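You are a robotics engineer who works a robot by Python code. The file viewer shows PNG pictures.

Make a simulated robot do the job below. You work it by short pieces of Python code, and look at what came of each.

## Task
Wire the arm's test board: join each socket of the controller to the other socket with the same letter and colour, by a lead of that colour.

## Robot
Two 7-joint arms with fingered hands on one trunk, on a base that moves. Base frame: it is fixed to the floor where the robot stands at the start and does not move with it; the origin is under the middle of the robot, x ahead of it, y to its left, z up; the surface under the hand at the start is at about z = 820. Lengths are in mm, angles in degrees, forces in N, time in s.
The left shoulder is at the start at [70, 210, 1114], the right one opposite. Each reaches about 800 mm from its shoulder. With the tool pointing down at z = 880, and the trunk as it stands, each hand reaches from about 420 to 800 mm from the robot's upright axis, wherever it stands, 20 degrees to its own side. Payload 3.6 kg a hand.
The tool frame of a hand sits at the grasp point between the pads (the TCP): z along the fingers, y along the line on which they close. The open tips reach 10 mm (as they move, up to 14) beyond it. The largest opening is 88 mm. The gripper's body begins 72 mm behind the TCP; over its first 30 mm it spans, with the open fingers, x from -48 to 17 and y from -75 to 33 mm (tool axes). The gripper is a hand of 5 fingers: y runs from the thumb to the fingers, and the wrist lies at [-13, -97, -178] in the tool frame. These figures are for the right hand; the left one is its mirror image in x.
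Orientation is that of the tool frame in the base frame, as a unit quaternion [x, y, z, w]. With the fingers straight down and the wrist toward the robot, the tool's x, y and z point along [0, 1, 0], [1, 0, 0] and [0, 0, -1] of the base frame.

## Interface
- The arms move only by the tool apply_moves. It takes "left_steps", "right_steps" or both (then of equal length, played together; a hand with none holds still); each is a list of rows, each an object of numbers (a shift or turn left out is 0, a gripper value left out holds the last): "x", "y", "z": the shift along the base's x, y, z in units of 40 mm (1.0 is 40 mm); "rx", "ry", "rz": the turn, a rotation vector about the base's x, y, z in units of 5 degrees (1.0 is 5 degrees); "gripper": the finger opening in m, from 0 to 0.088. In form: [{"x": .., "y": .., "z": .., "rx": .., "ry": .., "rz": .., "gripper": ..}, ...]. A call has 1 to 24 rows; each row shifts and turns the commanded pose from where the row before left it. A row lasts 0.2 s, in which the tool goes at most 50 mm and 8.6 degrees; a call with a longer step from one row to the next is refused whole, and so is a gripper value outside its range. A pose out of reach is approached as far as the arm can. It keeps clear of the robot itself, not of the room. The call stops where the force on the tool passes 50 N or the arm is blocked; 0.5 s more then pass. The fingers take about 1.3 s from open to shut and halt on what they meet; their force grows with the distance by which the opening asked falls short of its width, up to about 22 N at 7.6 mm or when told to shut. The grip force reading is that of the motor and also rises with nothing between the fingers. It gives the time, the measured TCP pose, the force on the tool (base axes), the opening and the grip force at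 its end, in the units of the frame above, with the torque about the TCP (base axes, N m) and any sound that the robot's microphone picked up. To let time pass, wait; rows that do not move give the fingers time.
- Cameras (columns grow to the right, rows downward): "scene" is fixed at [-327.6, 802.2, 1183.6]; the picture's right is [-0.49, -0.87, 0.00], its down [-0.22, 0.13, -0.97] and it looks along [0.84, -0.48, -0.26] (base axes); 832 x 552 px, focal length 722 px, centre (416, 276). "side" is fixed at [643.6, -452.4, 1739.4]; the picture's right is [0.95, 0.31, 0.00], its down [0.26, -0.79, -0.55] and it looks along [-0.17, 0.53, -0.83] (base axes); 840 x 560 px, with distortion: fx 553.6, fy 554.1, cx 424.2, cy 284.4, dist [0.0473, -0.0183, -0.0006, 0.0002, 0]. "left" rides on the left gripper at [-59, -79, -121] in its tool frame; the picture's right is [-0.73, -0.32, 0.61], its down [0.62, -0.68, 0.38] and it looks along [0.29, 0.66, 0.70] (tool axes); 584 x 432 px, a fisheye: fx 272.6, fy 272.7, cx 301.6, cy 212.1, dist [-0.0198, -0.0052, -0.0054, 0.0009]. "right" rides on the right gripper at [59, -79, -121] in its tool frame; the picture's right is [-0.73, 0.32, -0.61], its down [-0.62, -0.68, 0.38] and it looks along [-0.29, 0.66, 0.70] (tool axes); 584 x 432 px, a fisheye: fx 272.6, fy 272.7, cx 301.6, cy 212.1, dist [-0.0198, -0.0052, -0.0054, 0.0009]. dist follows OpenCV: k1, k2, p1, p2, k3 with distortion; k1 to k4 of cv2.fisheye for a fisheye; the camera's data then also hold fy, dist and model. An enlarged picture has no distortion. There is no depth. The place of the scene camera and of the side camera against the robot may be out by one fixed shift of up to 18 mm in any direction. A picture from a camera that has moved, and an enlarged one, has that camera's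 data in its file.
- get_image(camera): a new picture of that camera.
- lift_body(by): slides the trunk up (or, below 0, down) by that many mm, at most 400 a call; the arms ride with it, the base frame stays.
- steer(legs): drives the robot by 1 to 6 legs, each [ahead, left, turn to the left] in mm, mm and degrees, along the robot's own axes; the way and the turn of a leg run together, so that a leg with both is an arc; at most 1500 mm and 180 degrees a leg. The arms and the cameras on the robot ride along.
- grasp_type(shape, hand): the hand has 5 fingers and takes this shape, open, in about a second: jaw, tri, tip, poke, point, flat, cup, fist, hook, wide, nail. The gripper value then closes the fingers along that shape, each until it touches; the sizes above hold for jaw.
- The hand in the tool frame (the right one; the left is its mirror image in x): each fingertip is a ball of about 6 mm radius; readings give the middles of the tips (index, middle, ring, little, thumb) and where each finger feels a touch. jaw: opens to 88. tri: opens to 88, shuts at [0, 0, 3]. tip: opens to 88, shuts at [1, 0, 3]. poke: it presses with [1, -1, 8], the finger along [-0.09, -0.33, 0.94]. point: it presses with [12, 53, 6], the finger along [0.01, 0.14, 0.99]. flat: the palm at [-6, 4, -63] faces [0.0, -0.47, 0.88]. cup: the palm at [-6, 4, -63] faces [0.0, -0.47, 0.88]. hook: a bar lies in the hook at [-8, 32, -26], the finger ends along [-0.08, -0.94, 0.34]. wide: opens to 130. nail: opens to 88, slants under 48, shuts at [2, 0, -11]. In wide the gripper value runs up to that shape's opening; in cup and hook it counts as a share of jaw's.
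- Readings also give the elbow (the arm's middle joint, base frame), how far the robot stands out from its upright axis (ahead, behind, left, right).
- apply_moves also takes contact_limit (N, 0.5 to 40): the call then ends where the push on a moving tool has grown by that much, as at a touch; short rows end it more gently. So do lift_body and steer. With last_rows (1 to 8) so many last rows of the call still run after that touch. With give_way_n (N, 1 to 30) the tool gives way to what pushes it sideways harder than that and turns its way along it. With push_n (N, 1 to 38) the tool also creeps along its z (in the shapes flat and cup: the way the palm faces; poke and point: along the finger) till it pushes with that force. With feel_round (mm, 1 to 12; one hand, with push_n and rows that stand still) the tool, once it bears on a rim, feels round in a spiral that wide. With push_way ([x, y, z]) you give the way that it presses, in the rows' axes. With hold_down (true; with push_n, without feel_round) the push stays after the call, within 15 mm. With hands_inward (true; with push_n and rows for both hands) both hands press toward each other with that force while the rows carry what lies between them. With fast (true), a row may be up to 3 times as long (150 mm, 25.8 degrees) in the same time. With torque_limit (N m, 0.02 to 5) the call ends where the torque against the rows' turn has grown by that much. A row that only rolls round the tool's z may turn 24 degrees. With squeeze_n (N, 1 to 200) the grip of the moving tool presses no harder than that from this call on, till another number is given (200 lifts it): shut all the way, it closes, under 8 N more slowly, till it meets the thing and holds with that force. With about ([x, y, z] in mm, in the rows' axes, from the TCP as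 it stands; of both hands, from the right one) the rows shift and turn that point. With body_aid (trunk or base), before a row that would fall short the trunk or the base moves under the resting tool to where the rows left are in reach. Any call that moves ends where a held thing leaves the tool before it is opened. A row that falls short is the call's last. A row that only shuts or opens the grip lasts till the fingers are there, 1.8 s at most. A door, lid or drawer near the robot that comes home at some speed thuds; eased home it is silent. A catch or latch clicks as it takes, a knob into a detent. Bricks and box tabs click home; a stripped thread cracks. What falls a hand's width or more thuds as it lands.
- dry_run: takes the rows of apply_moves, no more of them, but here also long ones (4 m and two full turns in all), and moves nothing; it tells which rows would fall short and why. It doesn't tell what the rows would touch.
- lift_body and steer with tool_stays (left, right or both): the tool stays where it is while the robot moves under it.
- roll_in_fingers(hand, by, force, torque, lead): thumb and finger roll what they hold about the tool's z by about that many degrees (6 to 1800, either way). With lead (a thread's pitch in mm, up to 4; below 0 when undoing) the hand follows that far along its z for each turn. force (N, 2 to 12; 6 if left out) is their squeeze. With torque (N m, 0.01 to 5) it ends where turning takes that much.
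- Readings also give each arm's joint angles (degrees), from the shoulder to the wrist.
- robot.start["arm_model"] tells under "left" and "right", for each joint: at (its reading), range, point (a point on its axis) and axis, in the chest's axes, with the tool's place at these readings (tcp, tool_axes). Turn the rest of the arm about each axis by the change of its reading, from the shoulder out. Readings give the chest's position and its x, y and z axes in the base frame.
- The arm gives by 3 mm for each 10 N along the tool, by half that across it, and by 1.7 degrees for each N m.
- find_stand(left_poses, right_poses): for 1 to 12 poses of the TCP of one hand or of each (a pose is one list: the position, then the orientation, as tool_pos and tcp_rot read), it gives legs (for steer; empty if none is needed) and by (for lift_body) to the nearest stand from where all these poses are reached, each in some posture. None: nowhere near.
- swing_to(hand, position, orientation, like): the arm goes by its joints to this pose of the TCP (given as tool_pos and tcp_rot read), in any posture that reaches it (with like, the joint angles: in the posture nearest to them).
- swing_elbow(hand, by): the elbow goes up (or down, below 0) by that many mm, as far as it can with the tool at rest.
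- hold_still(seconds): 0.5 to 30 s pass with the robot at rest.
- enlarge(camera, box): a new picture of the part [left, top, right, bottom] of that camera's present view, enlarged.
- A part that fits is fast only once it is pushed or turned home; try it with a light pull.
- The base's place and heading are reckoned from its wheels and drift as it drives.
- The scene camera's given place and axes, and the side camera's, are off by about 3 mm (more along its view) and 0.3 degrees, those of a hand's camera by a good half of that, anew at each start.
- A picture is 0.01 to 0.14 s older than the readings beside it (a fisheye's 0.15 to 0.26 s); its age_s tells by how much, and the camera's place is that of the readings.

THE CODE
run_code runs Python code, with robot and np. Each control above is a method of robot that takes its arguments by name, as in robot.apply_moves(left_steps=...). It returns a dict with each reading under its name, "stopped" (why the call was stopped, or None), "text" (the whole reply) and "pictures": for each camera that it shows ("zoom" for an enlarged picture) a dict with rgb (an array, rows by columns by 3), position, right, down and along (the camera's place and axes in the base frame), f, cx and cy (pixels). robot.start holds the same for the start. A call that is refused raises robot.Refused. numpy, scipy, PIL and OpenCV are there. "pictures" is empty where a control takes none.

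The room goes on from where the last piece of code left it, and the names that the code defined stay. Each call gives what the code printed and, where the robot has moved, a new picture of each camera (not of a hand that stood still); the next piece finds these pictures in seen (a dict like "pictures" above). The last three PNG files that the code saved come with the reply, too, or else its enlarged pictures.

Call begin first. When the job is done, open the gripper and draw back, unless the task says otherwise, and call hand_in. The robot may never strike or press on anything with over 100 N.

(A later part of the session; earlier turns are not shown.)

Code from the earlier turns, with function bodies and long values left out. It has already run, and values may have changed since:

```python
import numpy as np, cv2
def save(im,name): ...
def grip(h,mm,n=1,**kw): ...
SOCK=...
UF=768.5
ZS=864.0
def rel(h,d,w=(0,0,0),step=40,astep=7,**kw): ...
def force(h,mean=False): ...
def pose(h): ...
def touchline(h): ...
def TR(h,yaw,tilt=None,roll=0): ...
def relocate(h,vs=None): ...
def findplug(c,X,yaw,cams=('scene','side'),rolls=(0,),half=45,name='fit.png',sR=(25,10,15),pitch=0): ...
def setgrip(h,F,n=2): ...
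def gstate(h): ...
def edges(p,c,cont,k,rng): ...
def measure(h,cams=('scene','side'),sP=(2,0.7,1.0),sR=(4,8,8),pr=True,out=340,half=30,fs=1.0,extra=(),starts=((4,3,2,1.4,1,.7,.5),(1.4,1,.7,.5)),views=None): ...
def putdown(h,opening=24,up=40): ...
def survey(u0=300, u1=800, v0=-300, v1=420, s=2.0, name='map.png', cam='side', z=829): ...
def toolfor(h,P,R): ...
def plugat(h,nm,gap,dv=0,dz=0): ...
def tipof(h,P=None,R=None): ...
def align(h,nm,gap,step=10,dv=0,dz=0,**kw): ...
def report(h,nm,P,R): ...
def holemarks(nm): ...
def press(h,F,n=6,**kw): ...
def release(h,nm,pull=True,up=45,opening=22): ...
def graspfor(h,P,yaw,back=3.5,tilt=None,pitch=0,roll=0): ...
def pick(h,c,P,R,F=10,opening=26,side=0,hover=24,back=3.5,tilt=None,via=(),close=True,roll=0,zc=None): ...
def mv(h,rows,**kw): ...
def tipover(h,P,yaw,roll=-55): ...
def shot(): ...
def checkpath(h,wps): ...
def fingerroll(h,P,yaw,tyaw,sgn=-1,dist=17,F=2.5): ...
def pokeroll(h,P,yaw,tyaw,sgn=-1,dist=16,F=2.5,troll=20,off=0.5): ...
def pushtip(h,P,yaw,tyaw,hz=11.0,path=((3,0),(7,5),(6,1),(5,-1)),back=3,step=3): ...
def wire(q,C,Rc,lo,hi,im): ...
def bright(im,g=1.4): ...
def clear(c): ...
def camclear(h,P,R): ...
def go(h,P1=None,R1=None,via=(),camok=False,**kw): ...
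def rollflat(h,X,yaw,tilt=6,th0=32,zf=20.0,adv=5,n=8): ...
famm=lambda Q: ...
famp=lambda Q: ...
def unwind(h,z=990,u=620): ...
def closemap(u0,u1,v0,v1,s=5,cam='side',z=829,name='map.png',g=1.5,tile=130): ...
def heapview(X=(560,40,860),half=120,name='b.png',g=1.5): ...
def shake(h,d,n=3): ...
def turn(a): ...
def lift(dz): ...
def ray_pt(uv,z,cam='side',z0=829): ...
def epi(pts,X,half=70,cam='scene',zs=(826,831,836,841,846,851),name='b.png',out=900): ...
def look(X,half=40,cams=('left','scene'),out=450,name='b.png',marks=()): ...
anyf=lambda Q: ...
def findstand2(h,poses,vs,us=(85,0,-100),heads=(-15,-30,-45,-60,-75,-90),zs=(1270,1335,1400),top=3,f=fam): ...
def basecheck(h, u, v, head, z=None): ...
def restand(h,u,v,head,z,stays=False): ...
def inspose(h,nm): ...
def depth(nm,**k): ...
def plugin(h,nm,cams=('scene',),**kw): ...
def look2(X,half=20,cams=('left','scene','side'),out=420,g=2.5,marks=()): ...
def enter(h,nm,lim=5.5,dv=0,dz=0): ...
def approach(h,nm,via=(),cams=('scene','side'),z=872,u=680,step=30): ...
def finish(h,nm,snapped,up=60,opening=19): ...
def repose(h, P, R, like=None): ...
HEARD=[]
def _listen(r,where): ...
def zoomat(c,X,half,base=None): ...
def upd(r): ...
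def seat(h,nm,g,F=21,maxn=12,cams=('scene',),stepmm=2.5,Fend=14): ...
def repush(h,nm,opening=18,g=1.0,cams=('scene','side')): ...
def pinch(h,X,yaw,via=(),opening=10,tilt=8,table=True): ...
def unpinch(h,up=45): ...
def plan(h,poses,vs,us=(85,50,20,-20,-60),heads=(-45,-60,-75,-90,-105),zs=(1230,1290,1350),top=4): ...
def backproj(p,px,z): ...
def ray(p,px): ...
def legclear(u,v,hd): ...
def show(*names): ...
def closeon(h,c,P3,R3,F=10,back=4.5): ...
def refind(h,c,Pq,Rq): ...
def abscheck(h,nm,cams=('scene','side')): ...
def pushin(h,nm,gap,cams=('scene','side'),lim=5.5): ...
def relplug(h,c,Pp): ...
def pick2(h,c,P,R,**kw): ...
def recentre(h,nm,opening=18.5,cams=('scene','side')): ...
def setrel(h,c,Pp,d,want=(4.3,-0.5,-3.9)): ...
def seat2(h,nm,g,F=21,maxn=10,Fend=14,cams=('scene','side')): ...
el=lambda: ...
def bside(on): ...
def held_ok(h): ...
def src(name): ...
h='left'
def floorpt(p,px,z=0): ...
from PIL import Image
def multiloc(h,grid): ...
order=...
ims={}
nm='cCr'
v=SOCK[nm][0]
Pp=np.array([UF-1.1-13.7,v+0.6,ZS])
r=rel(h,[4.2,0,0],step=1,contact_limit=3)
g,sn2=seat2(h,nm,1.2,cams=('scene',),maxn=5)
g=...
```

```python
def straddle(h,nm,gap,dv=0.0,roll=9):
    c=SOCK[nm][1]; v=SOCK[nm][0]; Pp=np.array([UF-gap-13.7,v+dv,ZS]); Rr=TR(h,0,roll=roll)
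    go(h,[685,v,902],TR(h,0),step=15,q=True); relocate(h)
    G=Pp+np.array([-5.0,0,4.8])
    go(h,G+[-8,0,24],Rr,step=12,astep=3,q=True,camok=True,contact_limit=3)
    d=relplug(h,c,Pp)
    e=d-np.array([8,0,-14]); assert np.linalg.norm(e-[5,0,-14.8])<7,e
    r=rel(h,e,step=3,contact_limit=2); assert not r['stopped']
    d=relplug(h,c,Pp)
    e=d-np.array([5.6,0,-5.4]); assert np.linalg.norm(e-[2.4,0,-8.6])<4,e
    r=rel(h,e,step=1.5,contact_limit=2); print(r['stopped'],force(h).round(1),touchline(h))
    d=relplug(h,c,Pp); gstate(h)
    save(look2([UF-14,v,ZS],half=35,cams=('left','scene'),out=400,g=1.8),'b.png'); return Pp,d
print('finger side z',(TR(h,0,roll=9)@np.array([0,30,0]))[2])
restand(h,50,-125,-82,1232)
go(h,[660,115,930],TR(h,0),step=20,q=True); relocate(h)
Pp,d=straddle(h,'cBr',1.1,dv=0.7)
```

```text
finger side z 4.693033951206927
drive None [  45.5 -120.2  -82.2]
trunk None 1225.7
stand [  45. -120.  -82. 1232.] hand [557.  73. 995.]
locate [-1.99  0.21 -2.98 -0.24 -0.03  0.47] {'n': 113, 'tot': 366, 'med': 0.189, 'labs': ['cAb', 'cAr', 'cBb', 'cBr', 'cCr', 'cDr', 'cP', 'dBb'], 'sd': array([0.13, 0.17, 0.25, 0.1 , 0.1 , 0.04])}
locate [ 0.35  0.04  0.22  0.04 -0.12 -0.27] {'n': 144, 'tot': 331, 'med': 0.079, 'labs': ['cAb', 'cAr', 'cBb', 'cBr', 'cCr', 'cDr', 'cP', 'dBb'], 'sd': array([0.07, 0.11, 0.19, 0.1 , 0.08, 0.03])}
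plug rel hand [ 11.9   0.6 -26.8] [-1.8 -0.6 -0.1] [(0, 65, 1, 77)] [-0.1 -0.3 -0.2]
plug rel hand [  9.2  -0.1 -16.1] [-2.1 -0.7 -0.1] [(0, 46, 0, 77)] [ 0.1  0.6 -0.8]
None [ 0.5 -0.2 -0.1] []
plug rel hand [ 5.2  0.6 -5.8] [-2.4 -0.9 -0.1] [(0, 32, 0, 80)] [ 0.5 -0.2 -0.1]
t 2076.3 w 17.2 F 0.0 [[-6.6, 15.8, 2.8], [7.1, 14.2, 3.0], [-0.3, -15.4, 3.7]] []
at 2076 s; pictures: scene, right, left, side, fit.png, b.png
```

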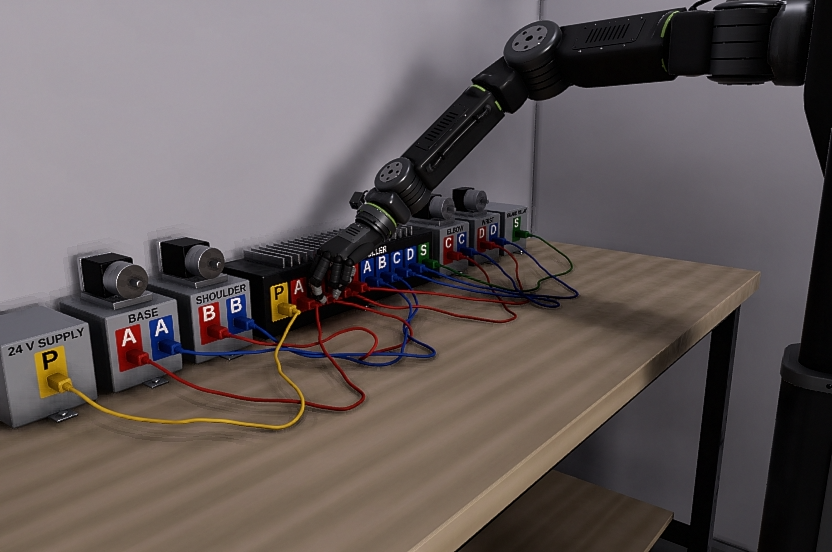

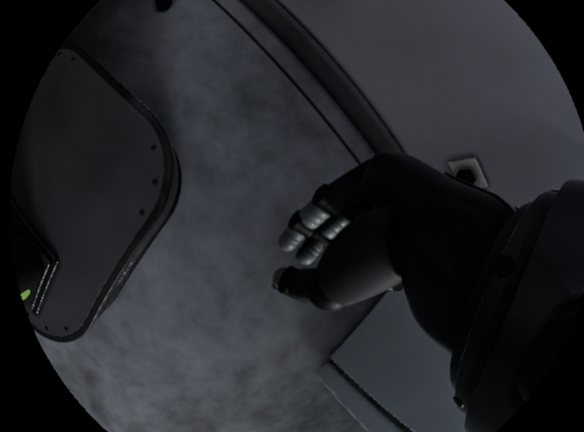

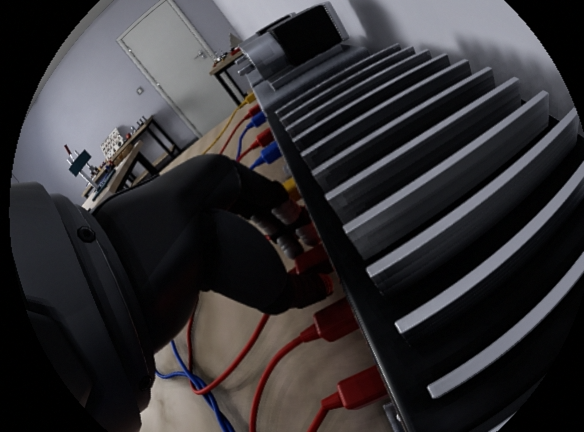

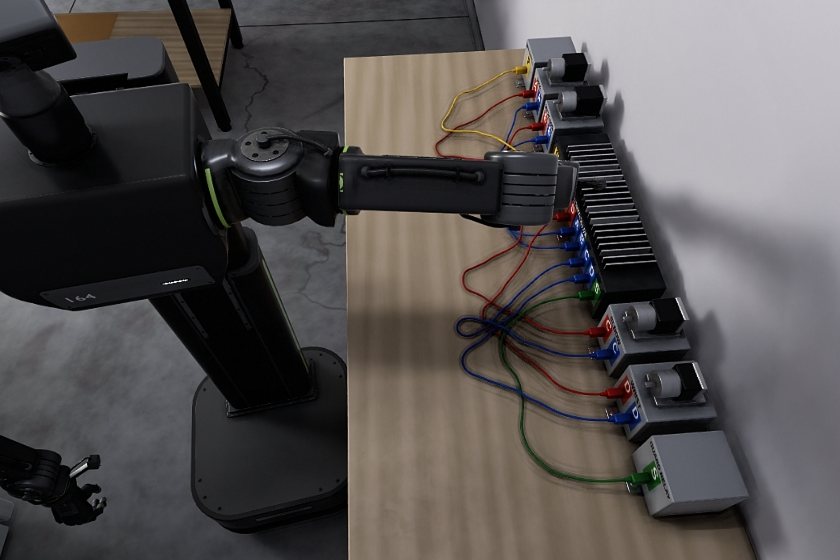

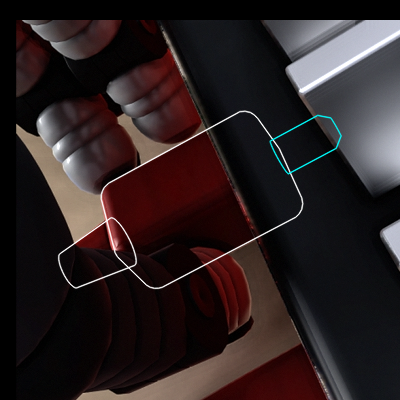

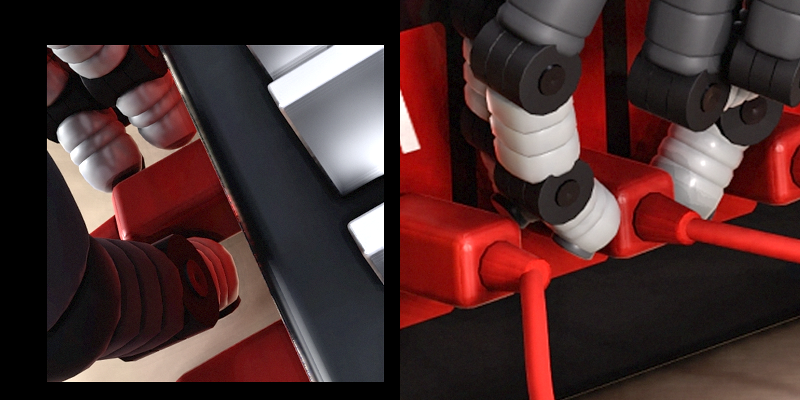

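```python
def pressoff(h,nm,maxn=5):
    g,sn2=seat2(h,nm,1.0,cams=('scene',),maxn=maxn); gstate(h)
    f=-force(h)[0]; rel(h,[-max(0,f)*0.3,0,0],step=1.5)
    grip(h,17,n=2); print('after opening',force(h).round(1),touchline(h))
    rel(h,[-1.0,0,4],step=2); rel(h,[-5,0,24],step=6,contact_limit=5); rel(h,[-55,0,30],step=18)
    go(h,pose(h)[0],TR(h,0),q=True)
    for k in order[max(0,order.index(nm)-1):order.index(nm)+2]:
        depth(k,cams=('scene','side'),g0=(0,1.5,3),out=200)
pressoff(h,'cBr'); print(HEARD[-2:])
```

```text
cBr gap -0.54 off [ 0.  -0.1] [-0.4  1.1 -6.5] [(0, 33, 0, 88)]     F [-2.5 -1.9  0.4]
cBr gap -0.78 off [ 0. -0.] [-0.3  1.  -5.8] [(0, 32, 0, 88)]     F [-6.  -1.   0.3]
cBr gap -1.01 off [ 0. -0.] [-0.4  1.1 -5.6] [(0, 32, 0, 88)]     F [-9.3 -2.4  0.2]
cBr gap -0.78 off [-0.  0.] [-0.2  0.8 -5. ] [(0, 33, 0, 88)]     F [-8.9 -1.1 -0.3]
cBr gap -0.8 off [ 0. -0.] [-0.3  0.9 -4.4] [(0, 32, 0, 87)]     F [-13.4  -1.2  -0.6]
t 2083.0 w 11.1 F 20.7 [[-5.1, 9.8, 3.2], [9.1, 10.8, 2.0], [3.9, -11.4, 2.0]] ['[[-5.9, 7.0, 2.9], [8.2, 8.5, 1.8], -, -, [2.8, -7.6, 1.9]]']
after opening [-0.5 -1.3 -0.4] ['left_touch: [-, [7.7, 29.9, -0.3], -, -, [-0.1, -8.3, 3.2]]']
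cAr gap 0.66 off [0.3 0.1] [-0.7  0.3 -0.7] [(0, 12, 0, 87), (1, 73, 0, 101)]
cBr gap 0.93 off [0.4 0.1] [-1.3  0.5 -3.3] [(0, 10, 0, 87), (1, 48, 0, 103)]
cCr gap 0.71 off [ 0.2 -0. ] [ 0.  -0.1 -3.1] [(0, 17, 0, 90), (1, 51, 0, 102)]
[(1909.0, 'move', 'heard: snap'), (1999.5, 'move', 'heard: snap')]
at 2091 s; pictures: scene, left, side, seat.png
```

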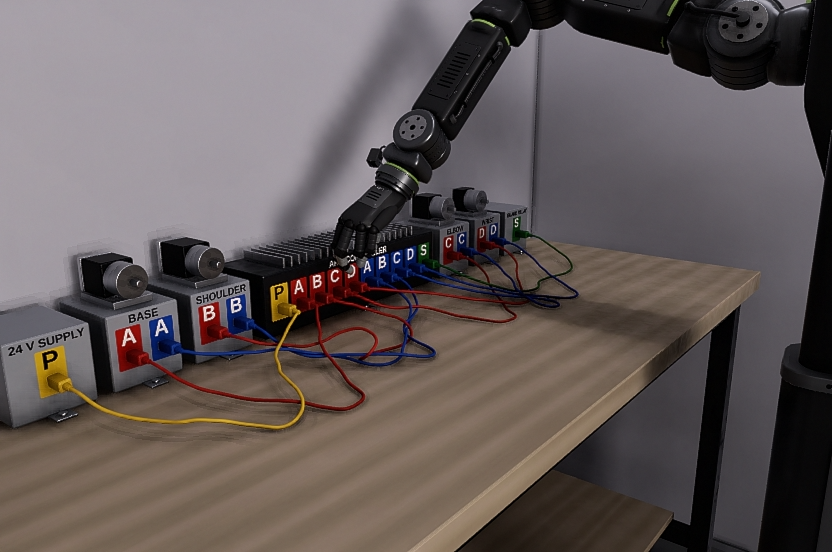

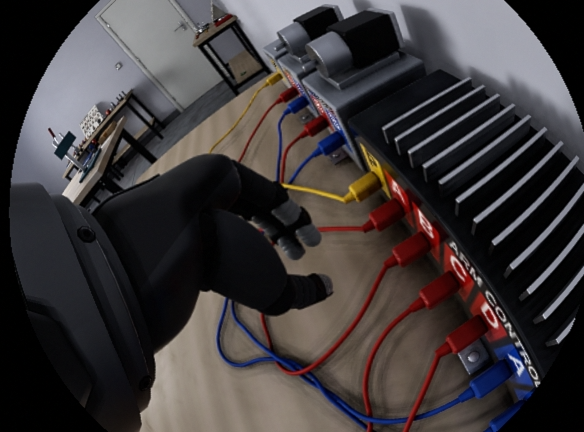

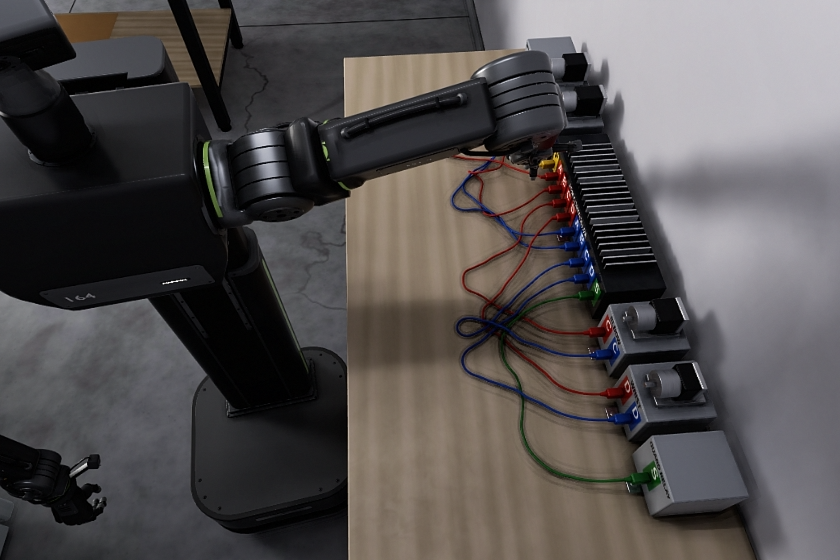

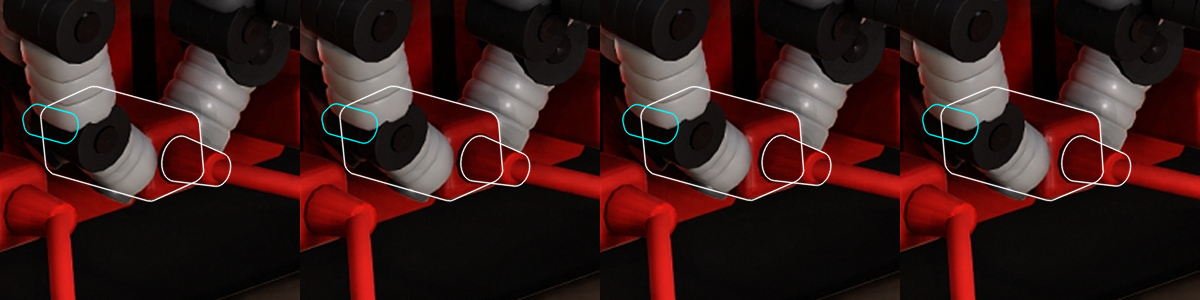

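```python
go(h,[560,90,1000],TR(h,15),step=25,q=True)
restand(h,-160,-110,-85,1300)
grip(h,80,n=4)
r=robot.hold_still(seconds=10); print(r['stopped'], 'heard' in r['text'])
import io,contextlib
res={}
for k in order:
    with contextlib.redirect_stdout(io.StringIO()):
        g,im=depth(k,cams=('scene','side'),g0=(0,1.5,3),out=200)
    res[k]=round(float(g),2)
print(res); print(pose(h)[0],force(h)); gstate(h); print(HEARD[-2:])
closemap(470,800,-520,620,s=1.3,z=840,name='final.png')
Image.fromarray(robot.start['pictures']['side']['rgb']).save('start_side.png')
```

```text
trunk None 1297.6
drive None [-153.7 -114.8  -85.3]
stand [-154. -115.  -85. 1299.] hand [ 374.   74. 1070.]
None False
{'dP': 0.66, 'dAr': 0.84, 'dAb': 0.69, 'dBr': 0.79, 'dBb': 0.61, 'cP': 0.84, 'cAr': 0.66, 'cBr': 0.94, 'cCr': 0.71, 'cDr': 0.6, 'cAb': 0.92, 'cBb': 0.93, 'cCb': 0.67, 'cDb': 0.68, 'cS': 0.54, 'dCr': 0.57, 'dCb': 0.42, 'dDr': 0.47, 'dDb': 0.42, 'dS': 0.59}
[ 374.23   74.03 1069.86] [ 0.22  0.02 -0.1 ]
t 2098.8 w 79.8 F 0.2 [[-6.5, 46.2, 4.8], [6.9, 45.9, 4.5], [0.1, -46.9, 2.5]] []
[(1909.0, 'move', 'heard: snap'), (1999.5, 'move', 'heard: snap')]
at 2109 s; pictures: scene, right, left, side, final.png, start_side.png
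```

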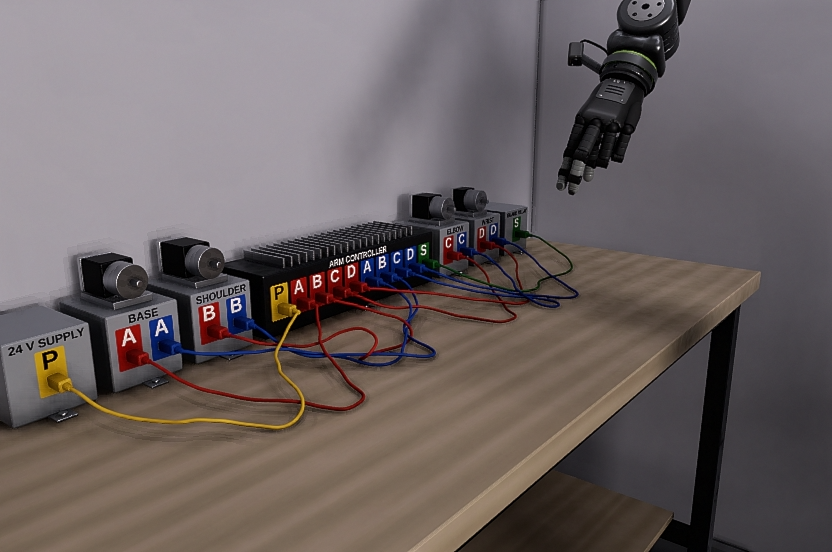

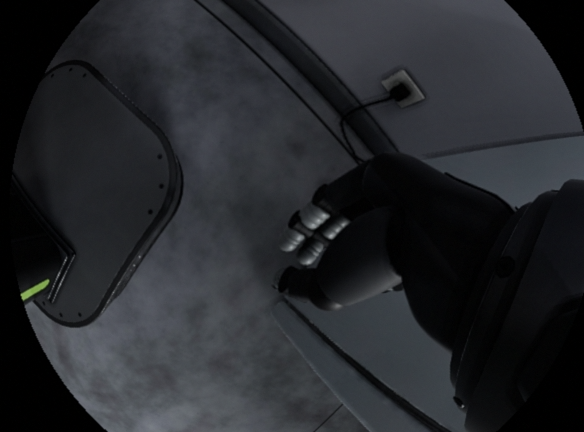

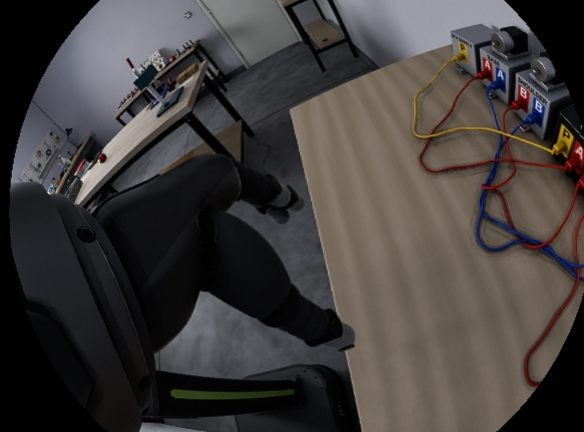

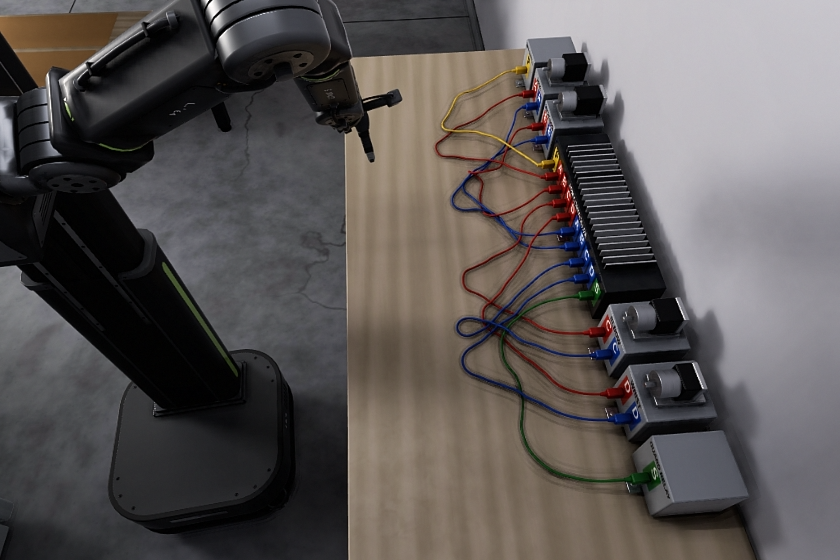

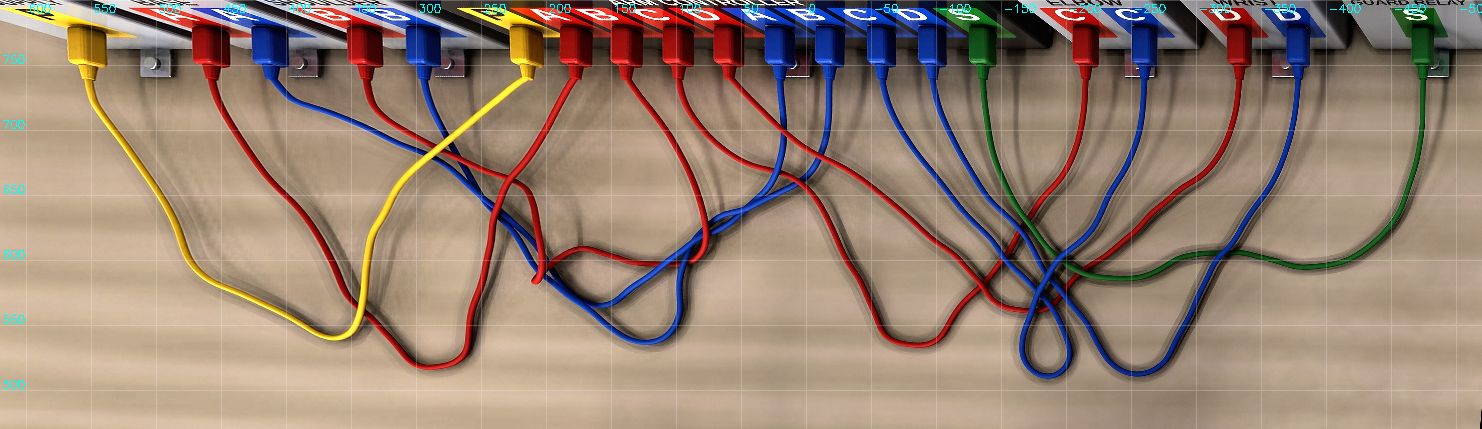

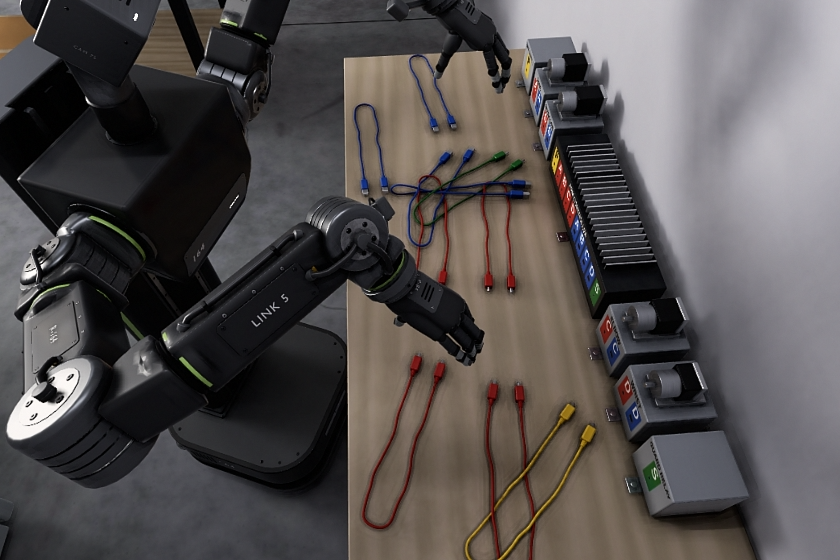

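Request:
hand_in()

```text
Handed in.
```

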